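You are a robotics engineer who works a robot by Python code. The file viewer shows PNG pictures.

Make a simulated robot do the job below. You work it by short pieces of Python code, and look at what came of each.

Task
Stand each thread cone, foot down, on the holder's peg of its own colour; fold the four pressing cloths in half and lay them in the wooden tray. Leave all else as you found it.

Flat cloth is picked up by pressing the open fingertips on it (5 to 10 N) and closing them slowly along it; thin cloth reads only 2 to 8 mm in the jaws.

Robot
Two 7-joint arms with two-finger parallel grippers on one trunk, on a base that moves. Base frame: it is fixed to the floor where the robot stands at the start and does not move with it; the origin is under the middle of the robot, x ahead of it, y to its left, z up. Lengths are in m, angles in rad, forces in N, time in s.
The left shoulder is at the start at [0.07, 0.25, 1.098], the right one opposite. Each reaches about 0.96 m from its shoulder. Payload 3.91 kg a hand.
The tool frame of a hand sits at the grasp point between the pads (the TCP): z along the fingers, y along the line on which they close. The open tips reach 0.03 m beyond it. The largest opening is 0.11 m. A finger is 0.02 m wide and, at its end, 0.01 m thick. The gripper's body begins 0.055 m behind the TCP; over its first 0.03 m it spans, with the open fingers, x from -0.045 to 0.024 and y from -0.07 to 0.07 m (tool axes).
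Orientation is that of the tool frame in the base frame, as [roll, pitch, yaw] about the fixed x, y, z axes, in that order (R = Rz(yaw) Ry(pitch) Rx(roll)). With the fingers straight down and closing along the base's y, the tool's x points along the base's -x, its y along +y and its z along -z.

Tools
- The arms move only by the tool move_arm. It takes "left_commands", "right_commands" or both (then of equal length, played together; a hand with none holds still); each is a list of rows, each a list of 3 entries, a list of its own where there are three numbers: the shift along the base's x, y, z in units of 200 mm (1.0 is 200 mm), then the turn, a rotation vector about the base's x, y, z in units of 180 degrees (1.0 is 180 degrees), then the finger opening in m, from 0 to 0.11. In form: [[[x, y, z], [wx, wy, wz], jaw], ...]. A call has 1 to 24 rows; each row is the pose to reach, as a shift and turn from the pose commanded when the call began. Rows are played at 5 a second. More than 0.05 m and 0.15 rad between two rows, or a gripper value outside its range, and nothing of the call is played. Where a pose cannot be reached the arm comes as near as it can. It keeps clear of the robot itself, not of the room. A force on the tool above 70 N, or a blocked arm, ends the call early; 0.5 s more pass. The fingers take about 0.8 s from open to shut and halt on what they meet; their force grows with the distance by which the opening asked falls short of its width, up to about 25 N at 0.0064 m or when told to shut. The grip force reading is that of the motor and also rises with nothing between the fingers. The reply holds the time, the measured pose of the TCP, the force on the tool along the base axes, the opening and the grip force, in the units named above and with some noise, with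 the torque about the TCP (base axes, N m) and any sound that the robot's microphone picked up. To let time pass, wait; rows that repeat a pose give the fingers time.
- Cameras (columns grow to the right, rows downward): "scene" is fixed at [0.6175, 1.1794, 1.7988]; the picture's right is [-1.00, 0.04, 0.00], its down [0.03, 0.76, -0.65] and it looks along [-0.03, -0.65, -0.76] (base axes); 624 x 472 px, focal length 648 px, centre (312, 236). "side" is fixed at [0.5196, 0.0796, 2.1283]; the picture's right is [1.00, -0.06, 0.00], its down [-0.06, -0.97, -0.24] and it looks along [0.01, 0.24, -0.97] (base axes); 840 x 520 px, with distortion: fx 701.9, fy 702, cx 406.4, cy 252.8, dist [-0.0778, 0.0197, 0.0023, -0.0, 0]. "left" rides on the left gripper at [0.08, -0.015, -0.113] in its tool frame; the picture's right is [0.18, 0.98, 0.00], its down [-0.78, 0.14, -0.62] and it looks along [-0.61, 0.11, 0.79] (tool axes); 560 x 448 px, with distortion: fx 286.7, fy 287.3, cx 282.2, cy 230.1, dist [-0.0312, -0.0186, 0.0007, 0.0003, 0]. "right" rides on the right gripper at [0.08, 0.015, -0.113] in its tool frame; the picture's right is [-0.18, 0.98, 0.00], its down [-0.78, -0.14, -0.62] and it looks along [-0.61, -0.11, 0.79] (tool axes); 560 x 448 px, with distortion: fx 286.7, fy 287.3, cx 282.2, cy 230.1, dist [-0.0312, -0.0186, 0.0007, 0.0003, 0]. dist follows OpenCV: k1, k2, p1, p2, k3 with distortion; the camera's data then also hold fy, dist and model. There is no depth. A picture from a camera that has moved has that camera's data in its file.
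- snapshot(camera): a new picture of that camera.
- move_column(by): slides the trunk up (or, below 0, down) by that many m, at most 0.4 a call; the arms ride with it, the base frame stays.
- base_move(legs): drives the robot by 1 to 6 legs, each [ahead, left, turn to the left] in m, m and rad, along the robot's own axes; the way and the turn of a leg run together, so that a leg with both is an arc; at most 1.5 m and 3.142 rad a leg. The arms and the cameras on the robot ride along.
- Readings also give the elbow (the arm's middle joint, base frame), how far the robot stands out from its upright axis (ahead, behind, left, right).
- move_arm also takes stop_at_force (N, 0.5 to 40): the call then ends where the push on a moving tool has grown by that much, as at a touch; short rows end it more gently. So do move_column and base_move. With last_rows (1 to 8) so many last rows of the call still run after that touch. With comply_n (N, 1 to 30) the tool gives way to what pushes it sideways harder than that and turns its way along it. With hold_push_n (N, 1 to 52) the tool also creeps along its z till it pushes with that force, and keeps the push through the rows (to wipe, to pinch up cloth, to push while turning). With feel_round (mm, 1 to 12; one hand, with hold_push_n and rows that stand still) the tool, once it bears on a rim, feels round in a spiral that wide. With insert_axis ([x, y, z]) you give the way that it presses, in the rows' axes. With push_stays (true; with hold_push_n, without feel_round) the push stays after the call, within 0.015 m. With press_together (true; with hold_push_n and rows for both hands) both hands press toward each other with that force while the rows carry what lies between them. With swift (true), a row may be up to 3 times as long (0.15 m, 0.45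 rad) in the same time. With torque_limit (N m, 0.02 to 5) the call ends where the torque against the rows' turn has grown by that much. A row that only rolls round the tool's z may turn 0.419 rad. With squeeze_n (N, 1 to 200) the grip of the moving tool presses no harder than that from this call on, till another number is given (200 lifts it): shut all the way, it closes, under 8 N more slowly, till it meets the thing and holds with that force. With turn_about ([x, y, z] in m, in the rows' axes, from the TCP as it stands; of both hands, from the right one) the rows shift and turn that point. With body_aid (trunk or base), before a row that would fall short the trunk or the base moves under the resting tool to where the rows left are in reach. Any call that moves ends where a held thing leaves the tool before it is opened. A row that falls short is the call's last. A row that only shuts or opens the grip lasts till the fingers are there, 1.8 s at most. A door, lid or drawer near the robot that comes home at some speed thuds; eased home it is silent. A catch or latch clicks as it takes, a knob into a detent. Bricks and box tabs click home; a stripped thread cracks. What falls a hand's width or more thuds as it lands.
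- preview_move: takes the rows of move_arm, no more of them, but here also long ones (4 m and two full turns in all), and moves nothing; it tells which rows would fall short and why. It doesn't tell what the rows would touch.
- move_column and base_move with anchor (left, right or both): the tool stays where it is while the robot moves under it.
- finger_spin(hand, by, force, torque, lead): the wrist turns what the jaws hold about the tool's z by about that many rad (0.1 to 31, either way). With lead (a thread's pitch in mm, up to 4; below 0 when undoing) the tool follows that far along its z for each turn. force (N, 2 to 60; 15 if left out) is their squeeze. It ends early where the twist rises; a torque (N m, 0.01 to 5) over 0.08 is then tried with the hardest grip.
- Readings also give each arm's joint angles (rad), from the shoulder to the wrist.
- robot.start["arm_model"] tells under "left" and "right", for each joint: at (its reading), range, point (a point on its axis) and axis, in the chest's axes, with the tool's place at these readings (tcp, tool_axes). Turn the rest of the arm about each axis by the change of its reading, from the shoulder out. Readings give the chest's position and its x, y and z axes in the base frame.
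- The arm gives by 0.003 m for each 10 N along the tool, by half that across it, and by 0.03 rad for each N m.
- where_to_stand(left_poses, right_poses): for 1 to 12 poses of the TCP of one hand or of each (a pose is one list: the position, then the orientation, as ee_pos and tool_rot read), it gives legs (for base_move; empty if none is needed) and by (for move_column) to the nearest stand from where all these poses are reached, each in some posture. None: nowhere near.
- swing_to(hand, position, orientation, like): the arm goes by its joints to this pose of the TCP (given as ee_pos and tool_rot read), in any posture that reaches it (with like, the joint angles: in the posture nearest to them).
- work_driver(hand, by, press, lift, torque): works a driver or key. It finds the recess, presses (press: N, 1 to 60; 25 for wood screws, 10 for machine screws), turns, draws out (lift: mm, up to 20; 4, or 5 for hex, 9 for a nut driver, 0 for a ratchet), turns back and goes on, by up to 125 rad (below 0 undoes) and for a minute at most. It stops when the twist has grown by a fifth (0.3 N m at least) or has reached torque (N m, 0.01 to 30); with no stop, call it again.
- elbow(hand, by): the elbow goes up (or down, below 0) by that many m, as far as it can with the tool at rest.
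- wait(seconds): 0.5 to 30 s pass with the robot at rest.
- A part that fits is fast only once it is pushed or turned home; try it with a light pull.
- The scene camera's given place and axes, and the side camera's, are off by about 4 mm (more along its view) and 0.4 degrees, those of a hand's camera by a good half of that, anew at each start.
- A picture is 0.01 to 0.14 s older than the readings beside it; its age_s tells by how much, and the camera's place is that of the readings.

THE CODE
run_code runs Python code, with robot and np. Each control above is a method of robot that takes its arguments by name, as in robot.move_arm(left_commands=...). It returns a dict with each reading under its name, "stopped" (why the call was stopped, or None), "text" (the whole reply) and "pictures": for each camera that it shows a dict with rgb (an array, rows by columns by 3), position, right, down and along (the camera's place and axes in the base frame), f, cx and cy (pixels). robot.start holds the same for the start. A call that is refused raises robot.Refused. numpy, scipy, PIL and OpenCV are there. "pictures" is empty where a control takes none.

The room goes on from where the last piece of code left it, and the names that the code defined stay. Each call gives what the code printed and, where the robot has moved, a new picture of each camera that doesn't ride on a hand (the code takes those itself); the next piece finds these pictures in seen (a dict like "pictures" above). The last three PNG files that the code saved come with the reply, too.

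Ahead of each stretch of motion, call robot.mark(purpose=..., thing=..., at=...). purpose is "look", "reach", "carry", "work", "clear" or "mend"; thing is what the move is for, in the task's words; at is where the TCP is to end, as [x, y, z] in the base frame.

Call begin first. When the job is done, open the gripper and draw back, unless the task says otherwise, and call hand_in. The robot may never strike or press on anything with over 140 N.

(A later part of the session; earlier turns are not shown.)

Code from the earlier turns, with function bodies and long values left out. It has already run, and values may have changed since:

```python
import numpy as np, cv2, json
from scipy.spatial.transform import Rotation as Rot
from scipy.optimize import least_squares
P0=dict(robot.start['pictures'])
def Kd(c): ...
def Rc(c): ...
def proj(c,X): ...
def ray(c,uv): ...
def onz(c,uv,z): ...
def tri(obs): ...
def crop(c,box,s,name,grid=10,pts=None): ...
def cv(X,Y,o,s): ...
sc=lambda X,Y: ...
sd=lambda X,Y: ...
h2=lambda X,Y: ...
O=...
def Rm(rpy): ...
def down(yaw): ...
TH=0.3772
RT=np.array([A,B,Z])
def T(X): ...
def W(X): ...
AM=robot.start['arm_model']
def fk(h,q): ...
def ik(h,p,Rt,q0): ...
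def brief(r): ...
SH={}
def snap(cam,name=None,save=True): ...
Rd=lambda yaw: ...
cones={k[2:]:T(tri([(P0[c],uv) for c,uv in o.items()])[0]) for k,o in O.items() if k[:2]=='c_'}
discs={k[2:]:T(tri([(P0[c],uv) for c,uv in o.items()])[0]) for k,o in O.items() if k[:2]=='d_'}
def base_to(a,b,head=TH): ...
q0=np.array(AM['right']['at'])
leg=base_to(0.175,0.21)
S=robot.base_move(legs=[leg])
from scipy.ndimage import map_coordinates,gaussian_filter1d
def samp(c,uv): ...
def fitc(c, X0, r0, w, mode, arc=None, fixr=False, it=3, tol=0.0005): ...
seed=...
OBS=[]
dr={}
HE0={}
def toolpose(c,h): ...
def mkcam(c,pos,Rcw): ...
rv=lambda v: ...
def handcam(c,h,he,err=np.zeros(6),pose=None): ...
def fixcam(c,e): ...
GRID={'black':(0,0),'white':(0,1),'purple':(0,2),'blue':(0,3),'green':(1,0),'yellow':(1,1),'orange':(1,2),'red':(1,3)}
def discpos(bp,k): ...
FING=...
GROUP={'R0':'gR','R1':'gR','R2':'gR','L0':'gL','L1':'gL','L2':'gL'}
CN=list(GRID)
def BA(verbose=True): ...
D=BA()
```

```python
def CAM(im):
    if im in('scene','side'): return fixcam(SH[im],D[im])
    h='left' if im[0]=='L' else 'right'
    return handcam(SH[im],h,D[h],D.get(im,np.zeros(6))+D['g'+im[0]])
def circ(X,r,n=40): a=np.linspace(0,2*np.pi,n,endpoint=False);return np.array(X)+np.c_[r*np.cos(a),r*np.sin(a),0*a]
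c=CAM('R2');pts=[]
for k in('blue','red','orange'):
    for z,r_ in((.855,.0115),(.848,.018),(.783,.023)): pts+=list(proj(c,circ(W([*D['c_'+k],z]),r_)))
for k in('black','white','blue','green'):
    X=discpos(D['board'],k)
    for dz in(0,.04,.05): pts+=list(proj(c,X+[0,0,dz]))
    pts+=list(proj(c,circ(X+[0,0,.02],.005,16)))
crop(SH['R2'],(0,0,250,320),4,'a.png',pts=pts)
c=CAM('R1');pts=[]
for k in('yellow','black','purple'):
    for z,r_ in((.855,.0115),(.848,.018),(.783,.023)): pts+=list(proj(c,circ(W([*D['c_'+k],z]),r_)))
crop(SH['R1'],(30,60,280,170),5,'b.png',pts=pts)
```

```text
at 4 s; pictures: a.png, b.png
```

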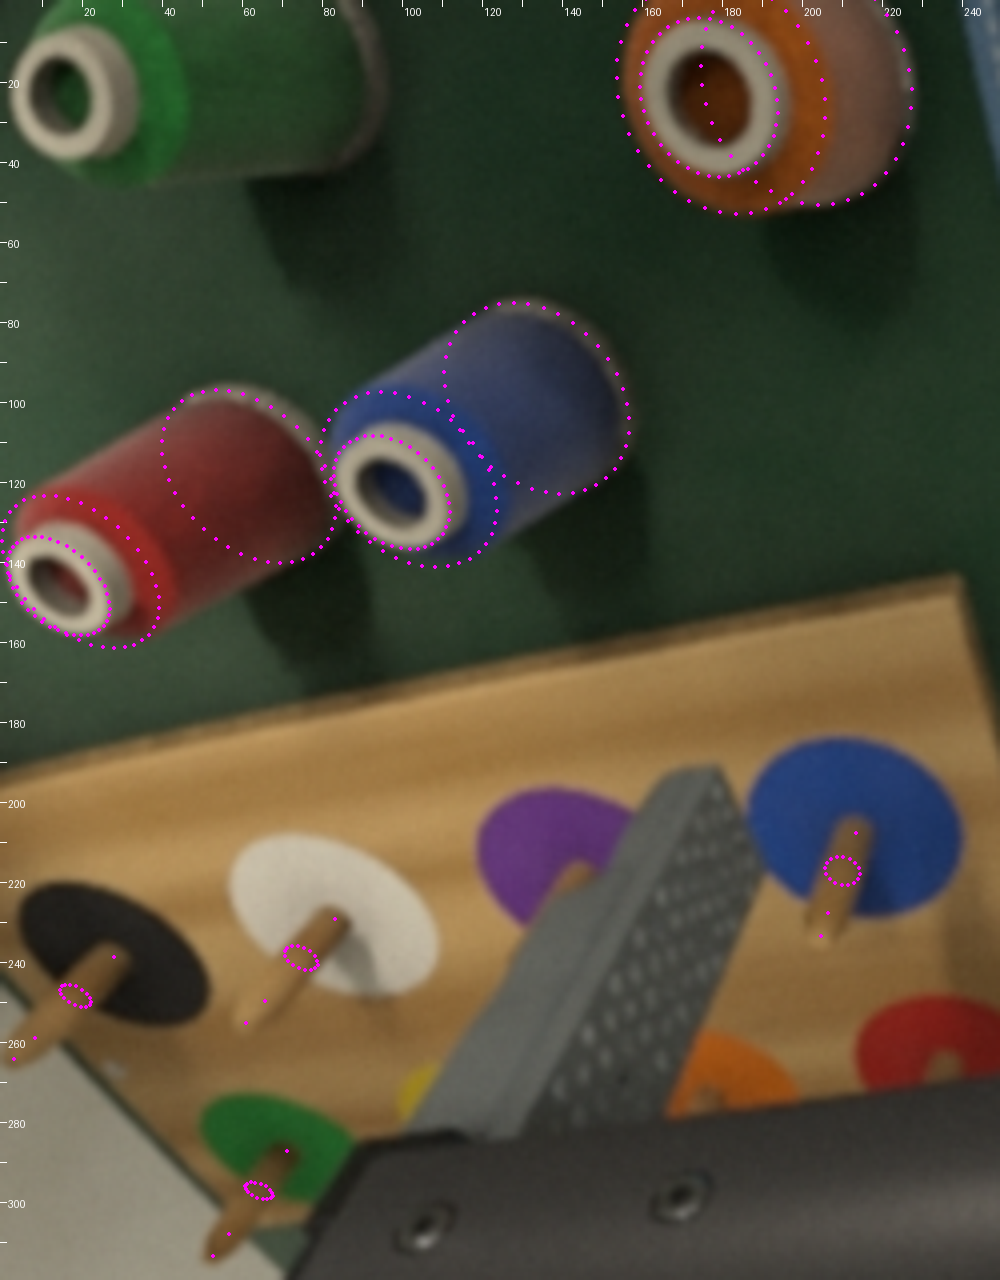

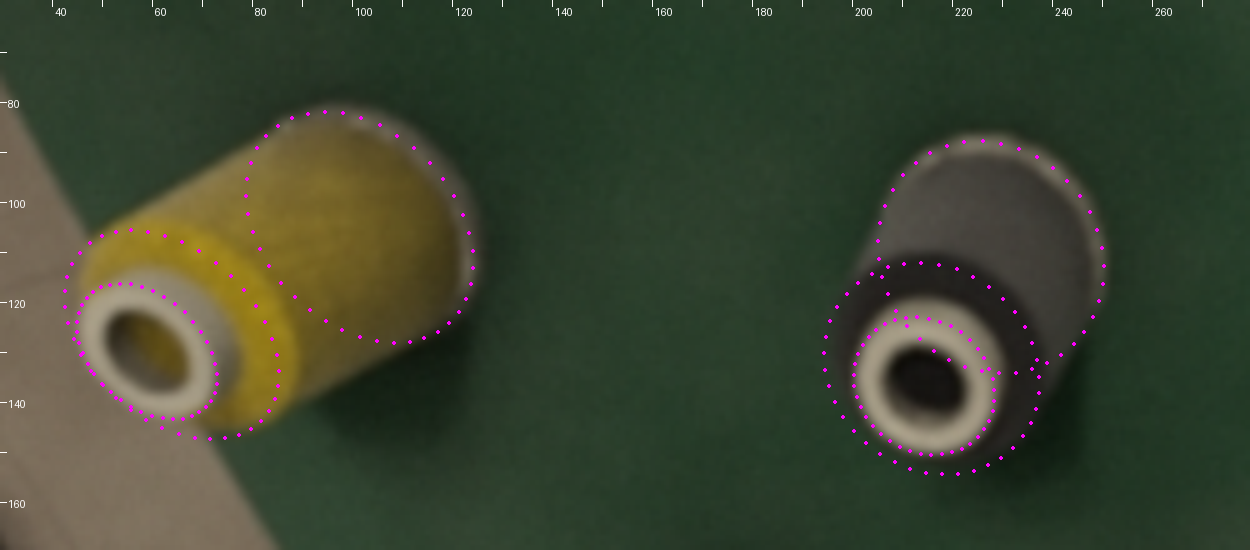

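```python
from scipy.spatial.transform import Slerp
def pose(h,r=None):
    r=S if r is None else r
    return T(np.array(r[h+'_ee_pos'])),RT@Rm(r[h+'_tool_rot'])
CMD={h:[*pose(h),0.11] for h in('left','right')}
def resync(h,jaw=None):
    CMD[h]=[*pose(h),CMD[h][2] if jaw is None else jaw]
def dense(wps,blend):
    # wps: list of (pos,R,jaw); returns function of u in [0,n-1]
    n=len(wps);Ps=np.array([w[0] for w in wps],float)
    sl=Slerp(np.arange(n),Rot.from_matrix([w[1] for w in wps]));J=[w[2] for w in wps]
    u=np.linspace(0,n-1,200*(n-1)+1)
    X=np.stack([np.interp(u,np.arange(n),Ps[:,i]) for i in range(3)],1)
    bl=np.ones(n)*blend if np.isscalar(blend) else np.r_[0,blend,0]
    for i in range(1,n-1):
        l0=np.linalg.norm(Ps[i]-Ps[i-1]);l1=np.linalg.norm(Ps[i+1]-Ps[i])
        if l0<1e-5 or l1<1e-5 or bl[i]<=0: continue
        f0=min(bl[i]/l0,.5 if i>1 else .9);f1=min(bl[i]/l1,.5 if i<n-2 else .9)
        m=(u>=i-f0)&(u<=i+f1);t=((u[m]-(i-f0))/(f0+f1))[:,None]
        X[m]=(1-t)**2*(Ps[i]+(Ps[i-1]-Ps[i])*f0)+2*t*(1-t)*Ps[i]+t**2*(Ps[i]+(Ps[i+1]-Ps[i])*f1)
    return X,sl(u),np.interp(u,np.arange(n),J)
def plan(W_,blend=0.04,step=0.04,rstep=0.12,ease=(True,True),nmin=2):
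    dn={h:dense([tuple(CMD[h])]+list(w),blend) for h,w in W_.items()}
    ds=0
    for X,Rr,J in dn.values():
        ds=np.maximum(ds,np.maximum(np.linalg.norm(np.diff(X,axis=0),axis=1)/step,(Rr[1:]*Rr[:-1].inv()).magnitude()/rstep))
    s=np.r_[0,np.cumsum(ds+1e-7)];Lr=s[-1]
    n=nmin
    while True:
        v=np.ones(n)
        for i in range(n):
            if ease[0]: v[i]=min(v[i],(i+1)/2.6)
            if ease[1]: v[i]=min(v[i],(n-i)/3.4)
        if v.sum()>=Lr: break
        n+=1
    t=np.cumsum(v)/v.sum()*Lr;idx=np.clip(np.searchsorted(s,t-1e-9),0,len(s)-1);idx[-1]=len(s)-1
    return {h:[(X[i],Rr[int(i)].as_matrix(),float(J[i])) for i in idx] for h,(X,Rr,J) in dn.items()}
def torows(h,seq):
    p0,R0,_=CMD[h]
    return [[list(map(float,W(p-p0)/0.2)),list(map(float,W(Rot.from_matrix(R_@R0.T).as_rotvec())/np.pi)),float(np.clip(j,0,.11))] for p,R_,j in seq]
def play(seqs,quiet=False,**kw):
    global S
    n=len(next(iter(seqs.values())))
    parts=int(np.ceil(n/24));m=int(np.ceil(n/parts))
    for i in range(0,n,m):
        r=robot.move_arm(**{h+'_commands':torows(h,q[i:i+m]) for h,q in seqs.items()},**kw);S=r
        for h,q in seqs.items():
            CMD[h]=list(q[i:i+m][-1])
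            if r['stopped'] or 'hold_push_n' in kw or 'comply_n' in kw: resync(h)
        if r['stopped']: break
    if not quiet: rep(*seqs)
    return r
def rep(*hs):
    print('t',S['time_s'],'stopped',S['stopped'])
    for h in hs:
        p,R_=pose(h);print(' ',h,p,'err',((p-CMD[h][0])*1000).round(1),'rot',Rot.from_matrix(R_@CMD[h][1].T).as_rotvec().round(3),'F',T(np.array(S[h+'_wrist_force'])).round(1),'w',S[h+'_grip_width'],'g',S[h+'_grasp_force'])
    known=('time_s','left_','right_','trunk travel','robot x','stands out','chest ')
    ex=[l for l in S['text'].split('\n') if not l.startswith(known)]
    if ex: print('  ',ex)
def preview(seqs):
    n=len(next(iter(seqs.values())));idx=np.unique(np.linspace(0,n-1,min(n,24)).round().astype(int))
    print(robot.preview_move(**{h+'_commands':torows(h,[q[i] for i in idx]) for h,q in seqs.items()})['text'])
def mark(purpose,thing,at): robot.mark(purpose=purpose,thing=thing,at=[float(x) for x in W(at)])
def hold(h,jaw,n): return [(CMD[h][0],CMD[h][1],jaw)]*n
RD=Rd(0);V=lambda *a:np.array(a,float)
ER=T(D['gR'][:3])   # true minus told, right arm
def rcam(c,h='right'):  # hand camera in the told frame of the tool
    return handcam(c,h,D[h])
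def ring(c,guessT,h='right'):
    cc=rcam(c,h);f=fitc(cc,W(guessT),0.0069,0.004,'up',it=4)
    return T(f['X']),f,cc
k='orange';g=V(*D['c_'+k],0.843)-ER
sq=plan({'right':[(g+[0,0,.075],RD,.075),(g,RD,.075)]},blend=.04)
print(len(sq['right']));preview(sq)
mark('reach',k+' thread cone',g);play(sq)
c=snap('right','Rg1');X,f,cc=ring(c,V(*g[:2],0.855-ER[2]));print(X,X-pose('right')[0],f['r'],f['n'])
crop(c,(140,100,420,300),4,'a.png',pts=proj(cc,f['E']))
```

```text
7
every row is in reach
t 6.7 stopped None
  right [0.6391 0.1903 0.843 ] err [-0.9 -0.2  0.4] rot [-0.004  0.002 -0.002] F [0.3 0.1 0. ] w 0.0751 g 0.0
   ["right joints allow a turn about the tool's z of: [4.712, -1.396]"]
[0.6409 0.1905 0.8546] [0.0018 0.0003 0.0116] 0.007281266547189744 72
at 7 s; pictures: scene, side, right.png, a.png
```

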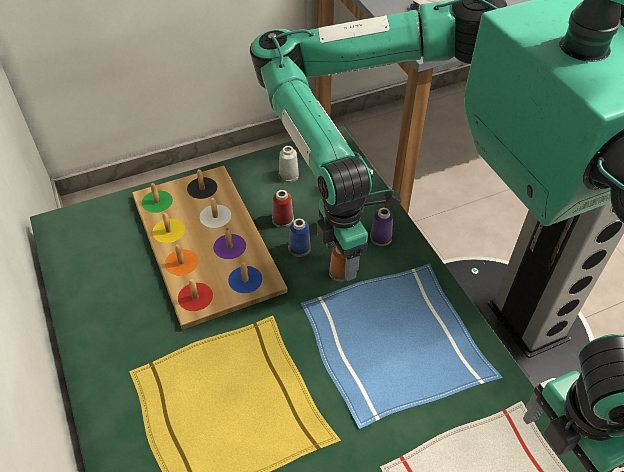

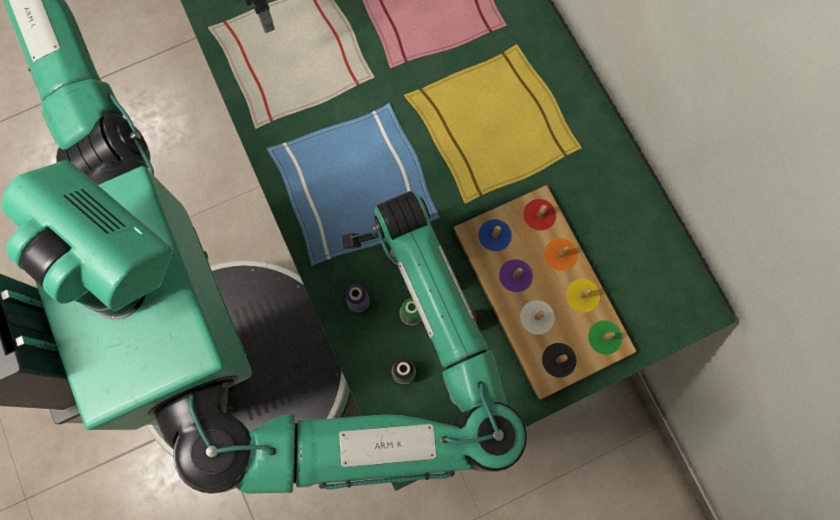

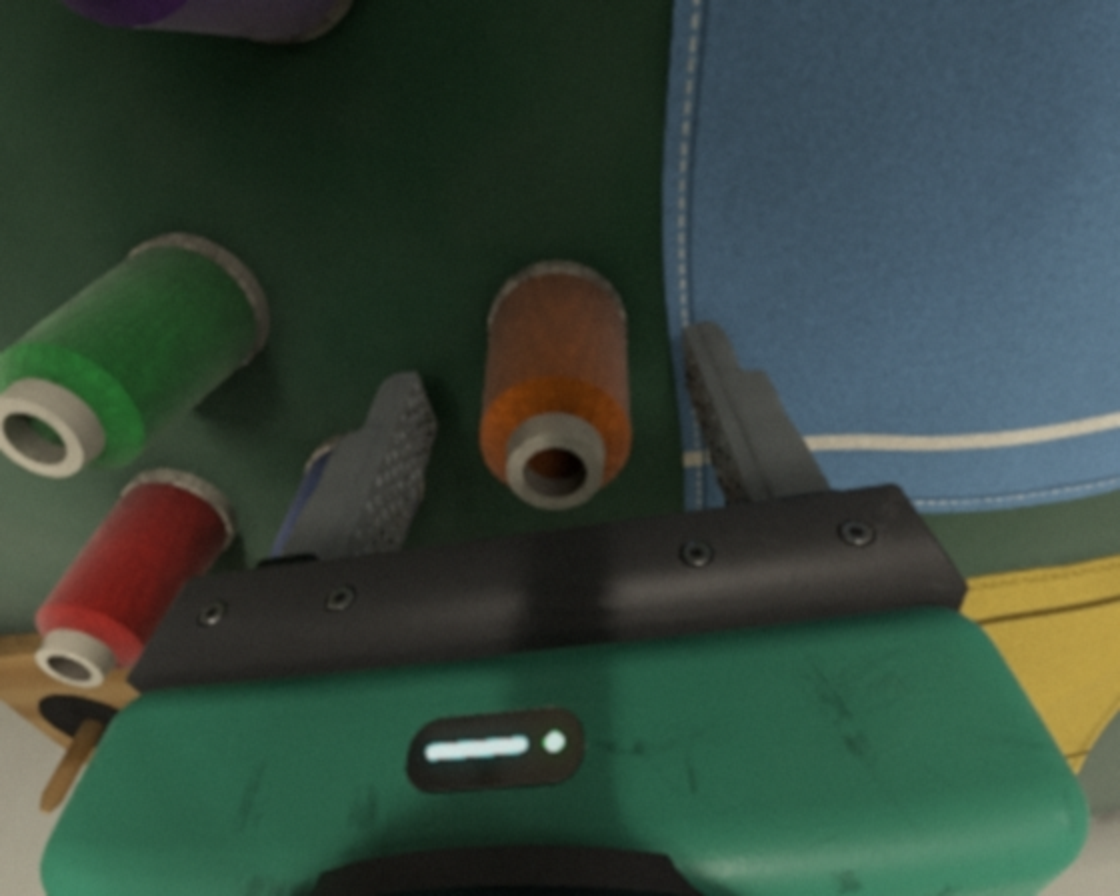

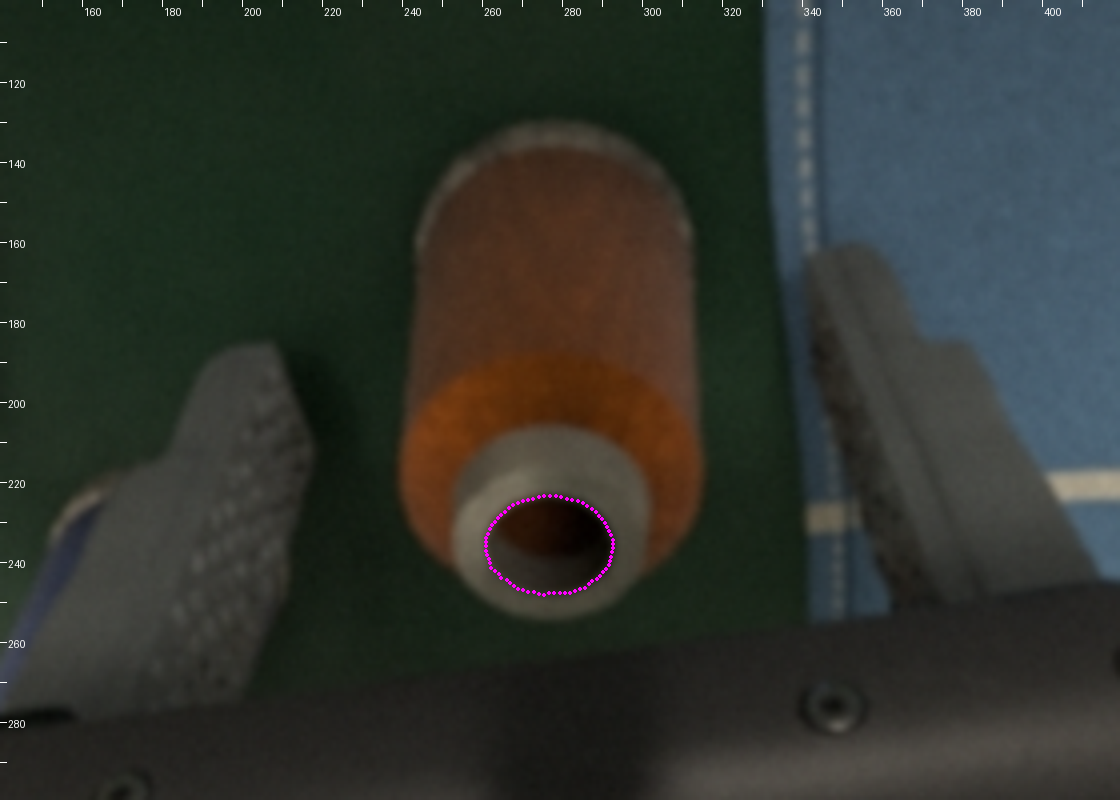

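```python
c=SH['Rg1'];cc=rcam(c)
def foot(c,guessT,h='right'):
    cc=rcam(c,h);a0=TH+np.pi
    f=fitc(cc,W(guessT),0.0232,0.004,'any',arc=(a0-1.35,a0+1.35),it=4,tol=0.0004)
    return T(f['X']),f,cc
X,f,_=foot(c,V(0.641,0.1905,0.7796));print('foot',X,f['r'],f['n'])
play({'right':hold('right',0.0,1)},squeeze_n=18)
c=snap('right','Rg1b');X,f,cc=ring(c,V(*g[:2],0.855-ER[2]));print(X,X-pose('right')[0],f['r'],f['n'])
X,f2,_=foot(c,V(*X[:2],0.7796));print('foot',X,f2['r'],f2['n'])
crop(c,(140,100,420,300),4,'a.png',pts=np.r_[proj(cc,f['E']),proj(cc,f2['E'])])
if 0.03<S['right_grip_width']<0.046:
    off=X-pose('right')[0]
    pg=T(discpos(D['board'],k))-ER
    tgt=V(pg[0]-off[0],pg[1]-off[1],pg[2]+0.052+0.010-off[2])
    p0=CMD['right'][0]
    sq=plan({'right':[(V(*p0[:2],tgt[2]+.025),RD,0),(tgt+[0,0,.025],RD,0),(tgt,RD,0)]},blend=[.035,.025])
    mark('carry',k+' thread cone',tgt-[0,0,.062]);play(sq)
    c=snap('right','Rp1')
```

```text
foot [0.64   0.1907 0.7796] 0.023058853407638035 42
t 8.5 stopped None
  right [0.6393 0.1902 0.8438] err [-0.7 -0.3  1.2] rot [-0.004  0.005 -0.004] F [0.  0.1 0.1] w 0.0391 g 14.6
   ["right joints allow a turn about the tool's z of: [4.712, -1.396]"]
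[0.641  0.1893 0.8546] [ 0.0017 -0.001   0.0108] 0.00729825475818109 72
foot [0.6402 0.1894 0.7796] 0.02324399418627263 42
t 11.6 stopped None
  right [0.9193 0.0543 0.9221] err [-1.1 -0.7  0.9] rot [-0.005 -0.002 -0.001] F [ 0.2  0.3 -0.5] w 0.0385 g 13.7
   ["right joints allow a turn about the tool's z of: [5.411, -0.524]"]
at 12 s; pictures: scene, side, a.png, right.png
```

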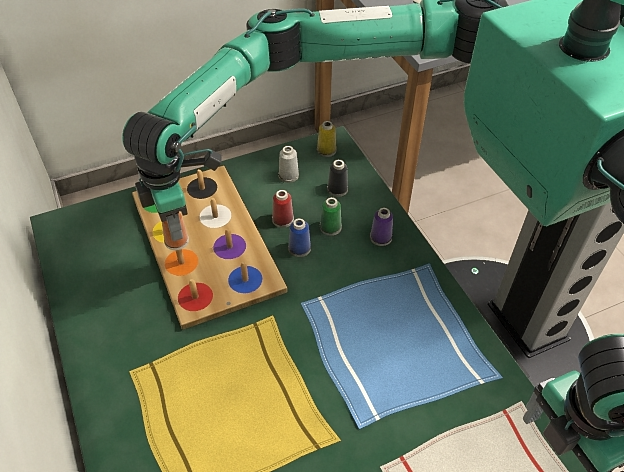

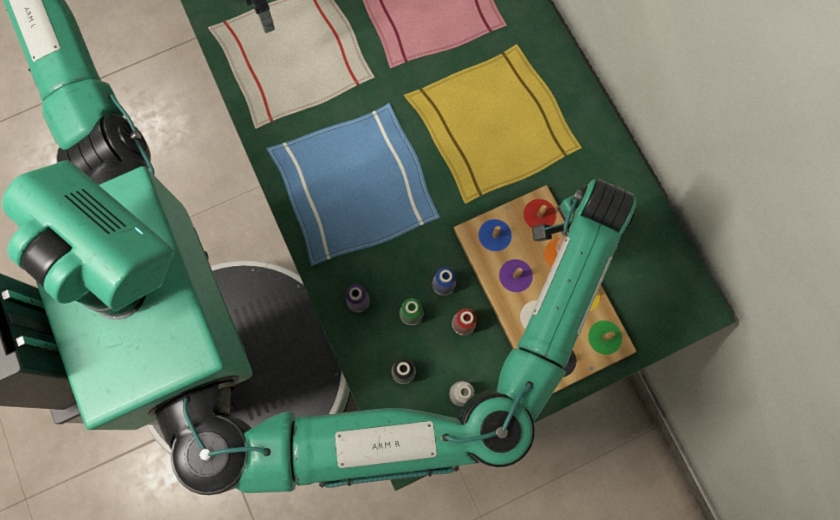

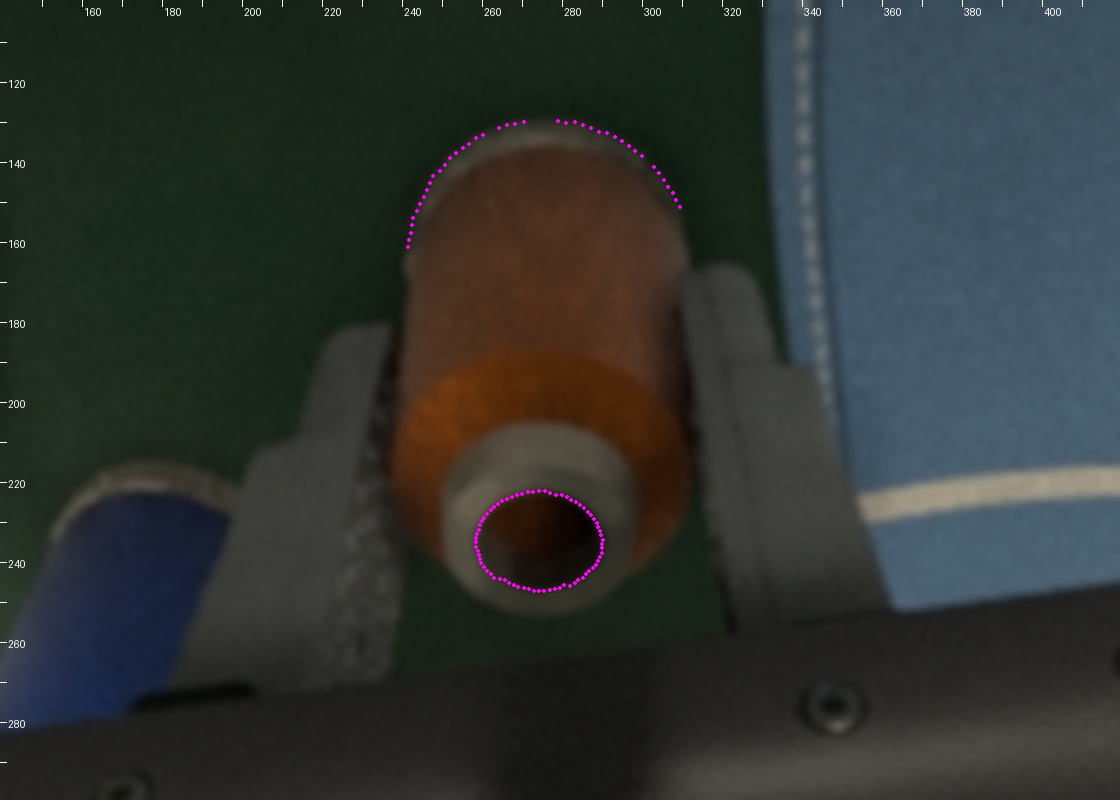

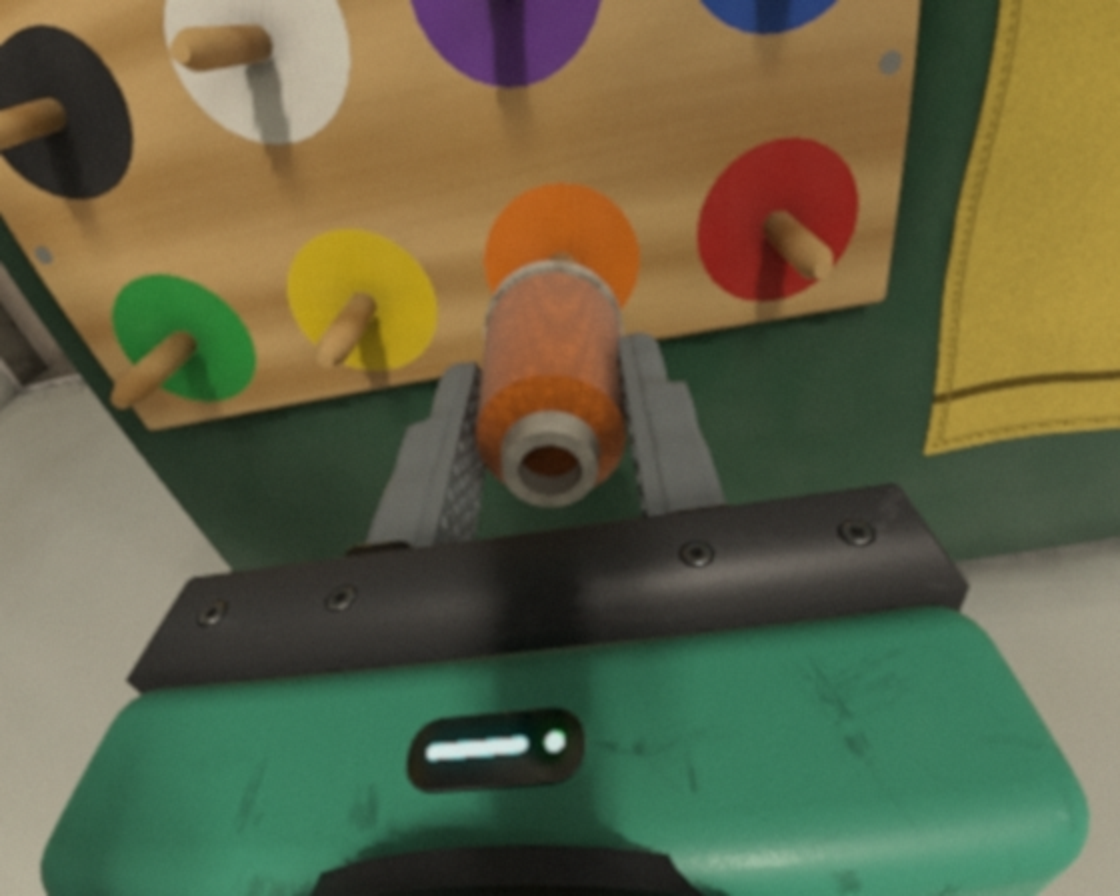

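```python
def measure(c,k,dzfoot,done,show=True):
    # returns peg-minus-foot offset (table axes), from one picture
    cc=rcam(c);p,Rt=toolpose(c,'right');pT=T(p)
    obs=[];dots=[]
    for j in GRID:
        if j in done: continue
        X=discpos(D['board'],j)-W(ER);u=proj(cc,X)[0]
        if not(-15<u[0]<575 and -15<u[1]<250): continue
        f=fitc(cc,X,0.0325,0.006,'any',tol=0.0007,fixr=True)
        if f is None or f['n']<24: continue
        obs.append((j,f['E']));dots+=list(proj(cc,f['E']))
    uvs=[(j,proj(cc,E)) for j,E in obs]
    def res(e):
        c2=handcam(c,'right',D['right'],e[:6]);r=[]
        for j,uv in uvs:
            X=discpos(D['board'],j);r+=list((np.linalg.norm(onz(c2,uv,X[2])[:,:2]-X[:2],axis=1)-0.0325)/0.0008)
        return np.r_[r,(e-D['gR'])/np.array([.003]*3+[.006]*3)]
    s_=least_squares(res,D['gR'].copy(),x_scale=1e-3,loss='soft_l1');e=s_.x
    c2=handcam(c,'right',D['right'],e);tcp=p+e[:3]
    ft=fitc(c2,tcp+[0,0,dzfoot+.075],0.0072,0.004,'up',it=4)
    a0=TH+np.pi
    ff=fitc(c2,np.r_[ft['X'][:2],tcp[2]+dzfoot],0.0232,0.002,'any',arc=(a0-1.4,a0+1.4),it=3,tol=0.0004,fixr=True)
    pg=discpos(D['board'],k)
    print('discs',[(j,len(E)) for j,E in obs],'err',(T(e[:3])*1000).round(1),T(e[3:]).round(4))
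    print('peg-top mm',(T(pg-ft['X'])*1000).round(1),'peg-foot mm',(T(pg-ff['X'])*1000).round(1),ff['n'],ft['n'],round(ft['r'],4))
    if show: crop(c,(0,0,560,280),2,'a.png',pts=dots+list(proj(c2,ff['E']))+list(proj(c2,ft['E'])))
    return T(pg-ff['X']),T(pg-ft['X']),T(e[:3])
done=[]
df,dt,e=measure(SH['Rp1'],'orange',off[2]-0.075,done)
```

```text
discs [('black', 53), ('white', 35), ('purple', 31), ('green', 67), ('yellow', 64), ('orange', 49), ('red', 68)] err [-0.1 -5.2  1.3] [ 0.0063  0.0014 -0.0054]
peg-top mm [  1.1  -0.5 -63.2] peg-foot mm [ 1.2 -1.6 11.8] 14 32 0.0063
at 12 s; pictures: a.png
```

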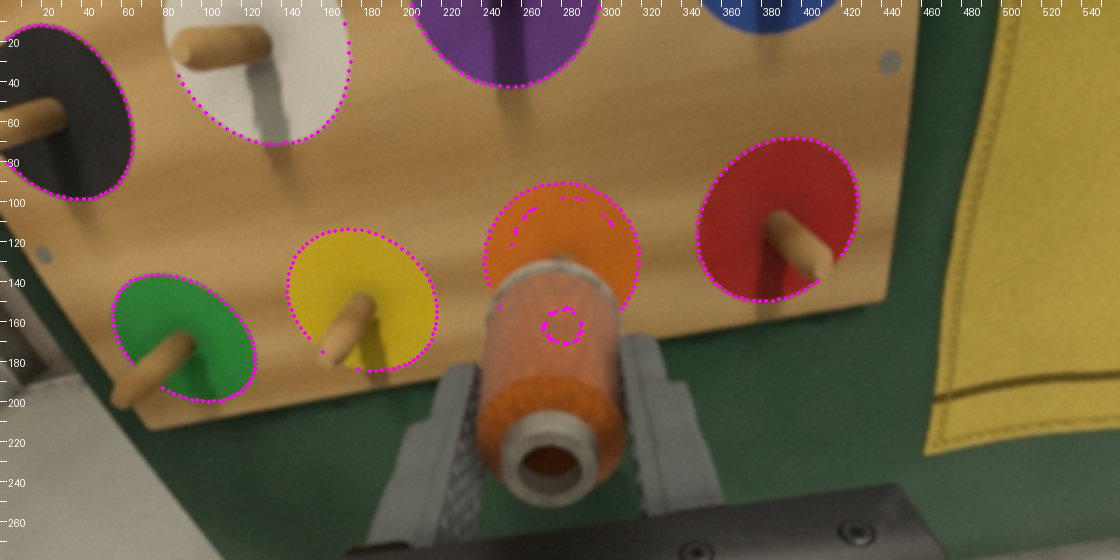

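```python
print(off)
df,dt,e=measure(SH['Rp1'],'orange',off[2],done)
```

```text
[ 0.0009 -0.0008 -0.0642]
discs [('black', 53), ('white', 35), ('purple', 31), ('green', 67), ('yellow', 64), ('orange', 49), ('red', 68)] err [-0.1 -5.2  1.3] [ 0.0063  0.0014 -0.0054]
peg-top mm [  -0.     3.  -138.2] peg-foot mm [  1.    2.6 -63.2] 43 72 0.0074
at 12 s; pictures: a.png
```

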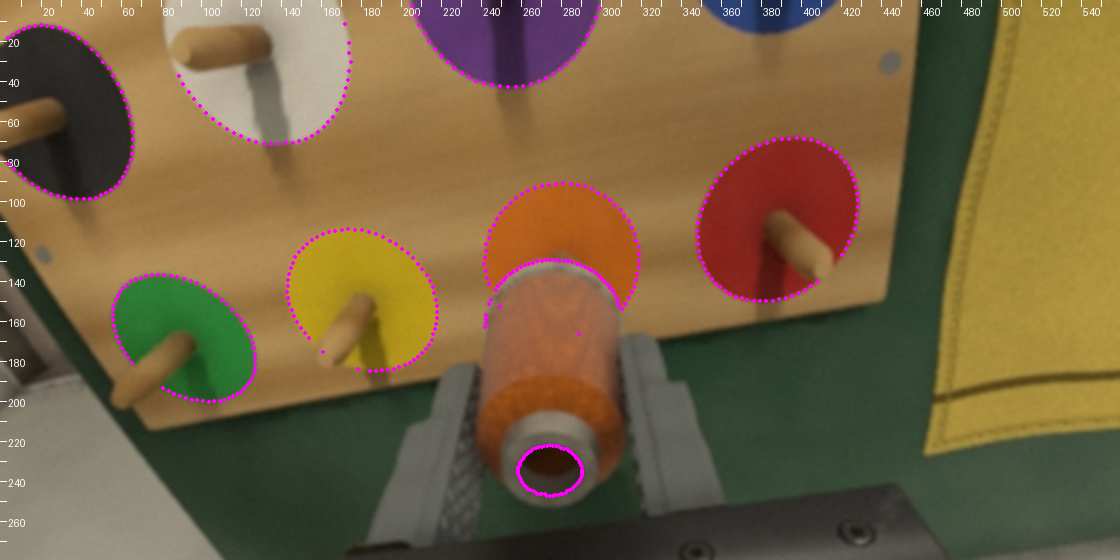

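```python
def insert(df,dt,jaw=0.0):
    d=0.75*df+0.25*dt;p0=CMD['right'][0].copy();H=-df[2]
    zs=[.003,.006,.010,.015]+list(np.linspace(.015,H+.003,11)[1:])
    fr=[.6,1]+[1]*(len(zs)-2)
    sq=[(p0+V(d[0]*f_,d[1]*f_,-z),RD,jaw) for z,f_ in zip(zs,fr)]
    z0=pose('right')[0][2]
    play({'right':sq},stop_at_force=5)
    print('sank mm',round((z0-pose('right')[0][2])*1000,1),'of',round(H*1000,1))
    return (z0-pose('right')[0][2])-H
gap=insert(df,dt)
snap('right');
```

```text
t 15.1 stopped stopped in row 14 (right hand): the force on the tool changed by as much as was asked; the commanded pose now lies on the row's line, as far along as the tool got
  right [0.92   0.0575 0.8606] err [0. 0. 0.] rot [0. 0. 0.] F [ 0.1  0.1 -0.3] w 0.0385 g 13.7
   ["right joints allow a turn about the tool's z of: [5.411, -0.524]", "stopped in row 14 (right hand): the force on the tool changed by as much as was asked; the commanded pose now lies on the row's line, as far along as the tool got"]
sank mm 61.5 of 63.2
at 15 s; pictures: scene, side, right.png
```

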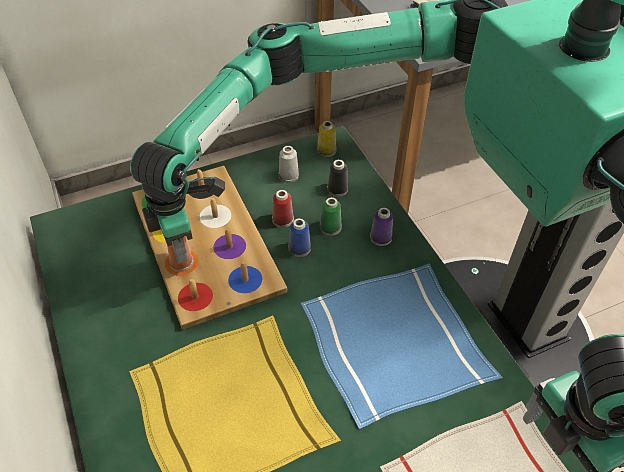

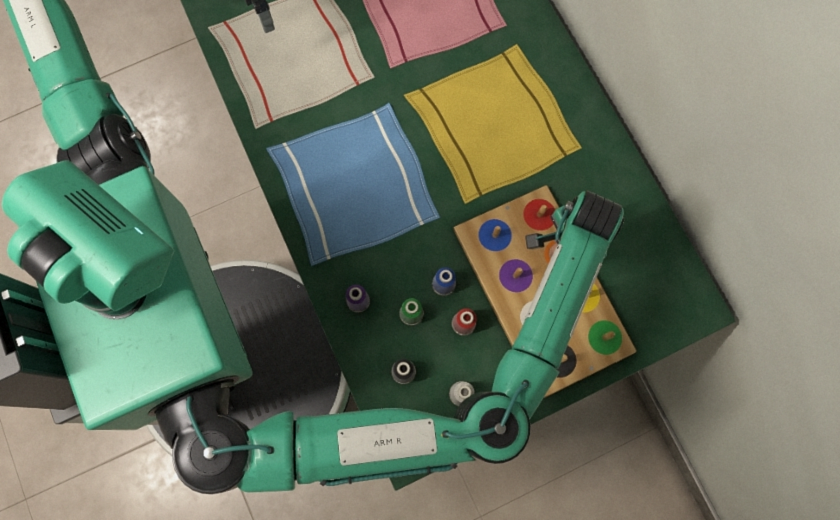

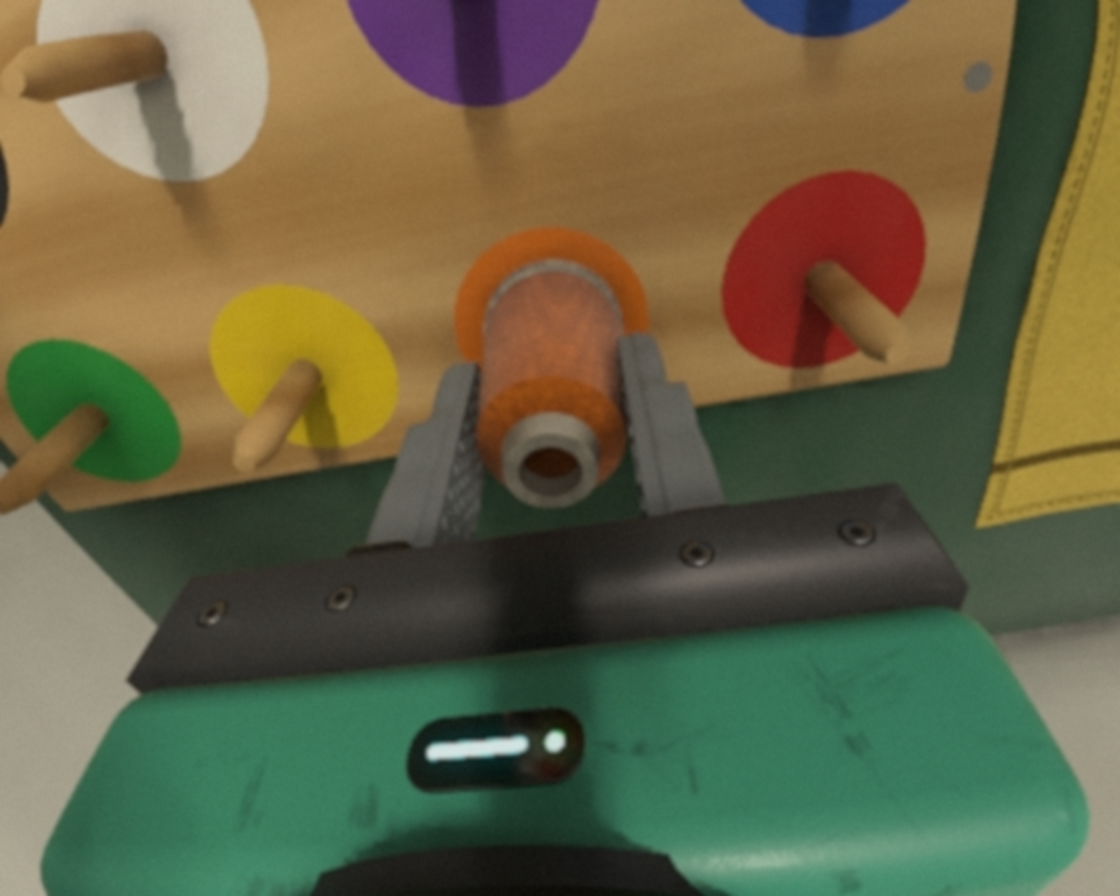

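```python
EP=e.copy();EC=V(-0.0005,-0.003,0.0004)
OPEN=0.07
def release(prev):
    p0=CMD['right'][0].copy()
    mark('clear',prev+' thread cone',p0+[0,0,.06])
    play({'right':hold('right',OPEN,1)},quiet=True)
def reach(k):
    global g
    p0=CMD['right'][0].copy();g=V(*D['c_'+k],0.843)-EC
    sq=plan({'right':[(V(*p0[:2],0.94),RD,OPEN),(V(*g[:2],0.93),RD,OPEN),(g,RD,OPEN)]},blend=.035,step=.045)
    mark('reach',k+' thread cone',g);play(sq)
    c=snap('right',save=False);X,f,cc=ring(c,V(*g[:2],0.8546));o=X-pose('right')[0];print(' cone in hand mm',(o*1000).round(1),f['n'])
    return o,f['n']
def carry(k):
    global off,df,dt,EP
    play({'right':hold('right',0.0,1)},squeeze_n=18)
    assert 0.034<S['right_grip_width']<0.044
    c=snap('right',save=False);X,f,cc=ring(c,V(*g[:2],0.8546))
    X,f2,_=foot(c,V(*X[:2],0.7796));off=X-pose('right')[0];print(' foot in hand',(off*1000).round(1),f2['n'])
    if f2['n']<25 or np.linalg.norm(off[:2])>0.005: off[:2]=T(f['X'])[:2]-pose('right')[0][:2]
    pg=T(discpos(D['board'],k))-EP
    tgt=V(pg[0]-off[0],pg[1]-off[1],pg[2]+0.052+0.009-off[2])
    p0=CMD['right'][0]
    sq=plan({'right':[(V(*p0[:2],tgt[2]+.03),RD,0),(tgt+[0,0,.025],RD,0),(tgt,RD,0)]},blend=[.025,.025],step=.045)
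    mark('carry',k+' thread cone',tgt-[0,0,.061]);play(sq)
    c=snap('right','Rp_'+k)
    df,dt,EP=measure(c,k,off[2],done)
done=['orange']
release('orange');o,n_=reach('red')
assert np.linalg.norm(o[:2])<0.004
carry('red')
```

```text
t 18.3 stopped None
  right [0.692  0.0145 0.8428] err [ 0.5 -0.3  0.2] rot [-0.004  0.002  0.   ] F [0.2 0.1 0.1] w 0.0697 g 0.1
   ["right joints allow a turn about the tool's z of: [5.061, -1.047]"]
 cone in hand mm [ 0.7  0.6 11.8] 72
t 19.5 stopped None
  right [0.6917 0.0147 0.8428] err [ 0.2 -0.2  0.2] rot [-0.002  0.003  0.   ] F [0.2 0.1 0.1] w 0.0401 g 13.8
   ["right joints allow a turn about the tool's z of: [5.061, -1.047]"]
 foot in hand [  0.1  -1.4 -63.2] 45
t 22.1 stopped None
  right [0.9222 0.1475 0.9187] err [0.6 0.  0.4] rot [-0.002  0.005 -0.001] F [ 0.1  0.3 -0.4] w 0.0401 g 14.6
   ["right joints allow a turn about the tool's z of: [5.411, -0.524]"]
discs [('white', 37), ('purple', 40), ('green', 40), ('yellow', 46), ('red', 48)] err [ 1.3 -5.4  1.5] [ 0.0082  0.0032 -0.0052]
peg-top mm [  -4.1   -0.2 -136. ] peg-foot mm [ -2.2  -0.6 -61. ] 42 72 0.0073
at 22 s; pictures: scene, side, right.png, a.png
```

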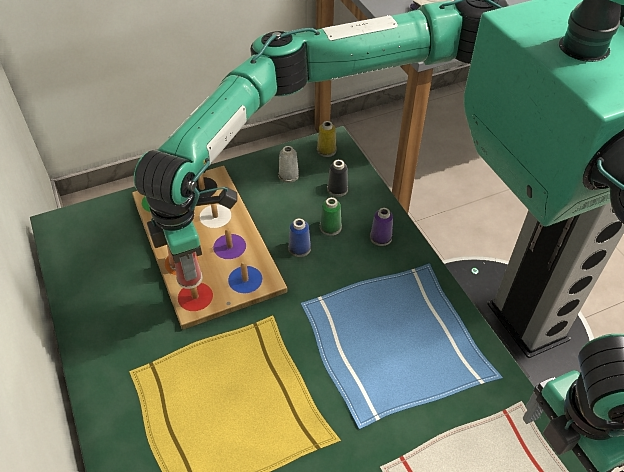

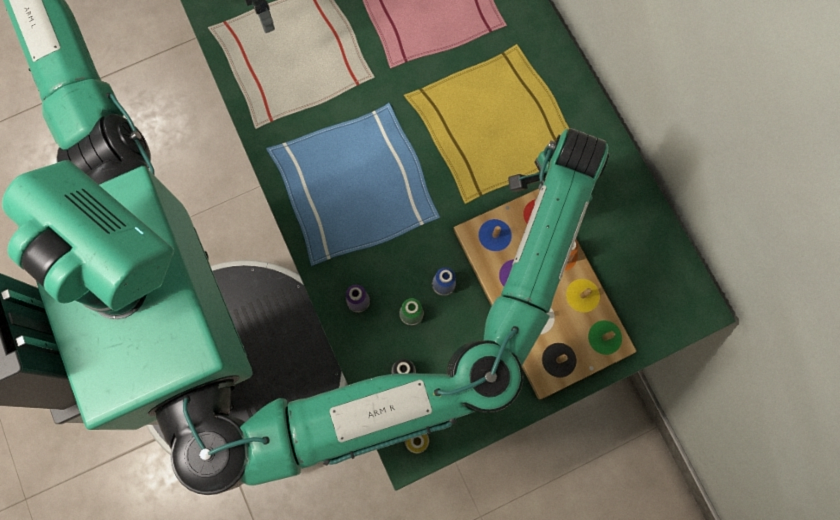

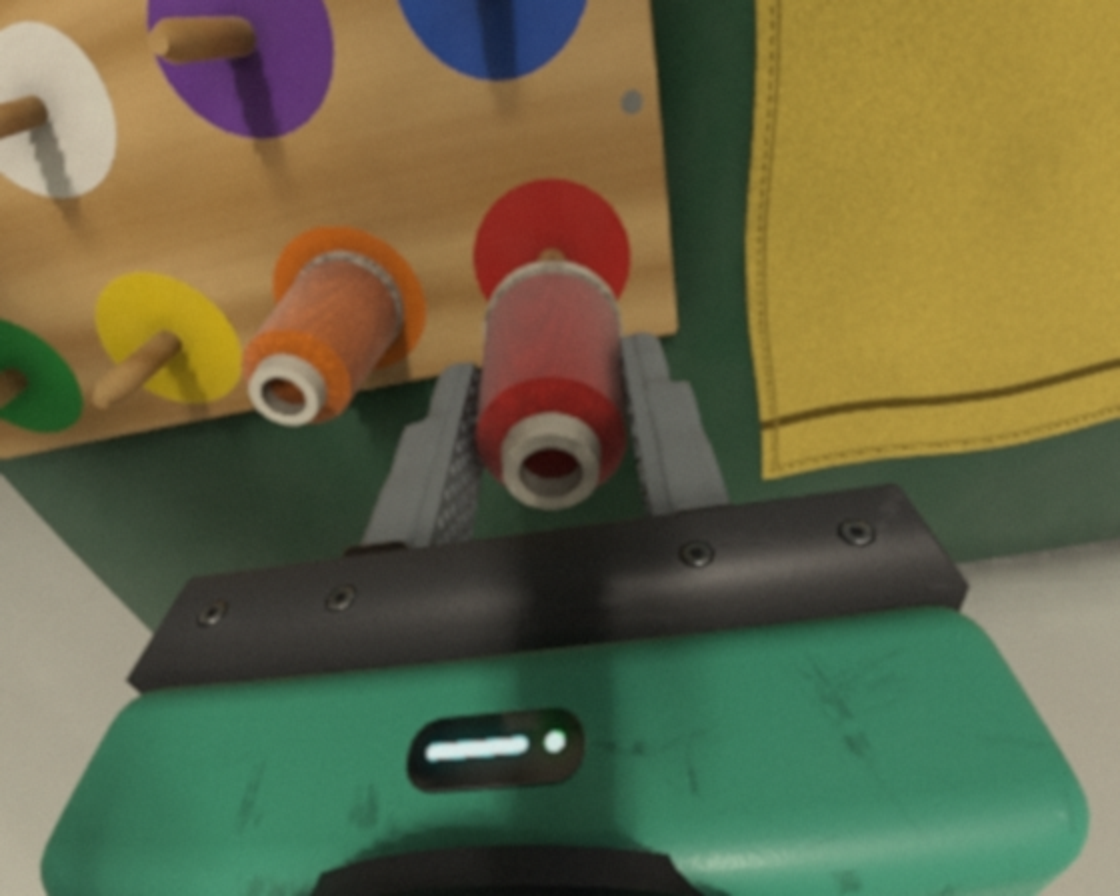

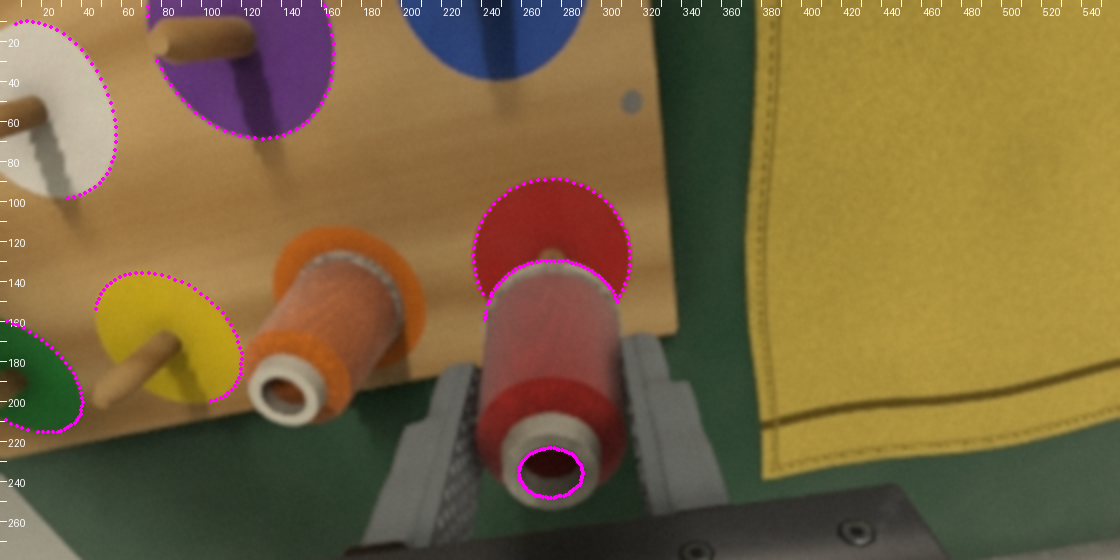

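```python
def seat(k):
    assert np.linalg.norm(df[:2])<0.006
    gap=insert(df,dt)
    assert gap>-0.004,gap
    done.append(k)
def nxt(k):
    release(done[-1]);o,n_=reach(k)
    assert np.linalg.norm(o[:2])<0.0045 and n_>40
    carry(k)
seat('red');nxt('green');seat('green');snap('right');
```

```text
t 25.6 stopped stopped in row 14 (right hand): the force on the tool changed by as much as was asked; the commanded pose now lies on the row's line, as far along as the tool got
  right [0.9191 0.1474 0.86  ] err [0. 0. 0.] rot [0. 0. 0.] F [0.2 0.2 0.2] w 0.0401 g 14.8
   ["right joints allow a turn about the tool's z of: [5.411, -0.524]", "stopped in row 14 (right hand): the force on the tool changed by as much as was asked; the commanded pose now lies on the row's line, as far along as the tool got"]
sank mm 58.7 of 61.0
t 29.2 stopped None
  right [0.608  0.0746 0.8424] err [-0.5 -0.6 -0.2] rot [ 0.004 -0.002 -0.002] F [-0.   0.2  0.2] w 0.07 g 0.0
   ["right joints allow a turn about the tool's z of: [4.712, -1.222]"]
 cone in hand mm [ 1.5  0.2 12.2] 72
t 30.9 stopped None
  right [0.6084 0.0748 0.8429] err [-0.1 -0.4  0.3] rot [-0.004  0.002 -0.002] F [-1.   0.2  2.1] w 0.0385 g 15.2
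   ["right joints allow a turn about the tool's z of: [4.712, -1.222]"]
 foot in hand [  0.4  -0.9 -63.3] 34
t 33.9 stopped None
  right [ 0.9202 -0.1238  0.9186] err [ 0.  -1.   0.3] rot [-0.004  0.    -0.001] F [-0.1  0.3 -0.5] w 0.0385 g 14.8
   ["right joints allow a turn about the tool's z of: [5.76, -0.175]"]
discs [('black', 31), ('green', 49), ('yellow', 67)] err [-0.7 -4.4  1.4] [ 0.0032  0.0047 -0.0066]
peg-top mm [   3.    -0.3 -135.6] peg-foot mm [  2.7  -0.2 -60.6] 38 72 0.0071
t 37.3 stopped stopped in row 14 (right hand): the force on the tool changed by as much as was asked; the commanded pose now lies on the row's line, as far along as the tool got
  right [ 0.9231 -0.1237  0.8631] err [0. 0. 0.] rot [0. 0. 0.] F [ 0.1  0.3 -0.2] w 0.0385 g 14.9
   ["right joints allow a turn about the tool's z of: [5.76, -0.175]", "stopped in row 14 (right hand): the force on the tool changed by as much as was asked; the commanded pose now lies on the row's line, as far along as the tool got"]
sank mm 55.5 of 60.6
Traceback (most recent call last):
  File "code18", line 11, in <module>
    seat('red');nxt('green');seat('green');snap('right');
                             ~~~~^^^^^^^^^
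  File "code18", line 5, in seat
    assert gap>-0.004,gap
           ^^^^^^^^^^
AssertionError: -0.005058075724323485
at 37 s; pictures: scene, side, right.png, a.png
```

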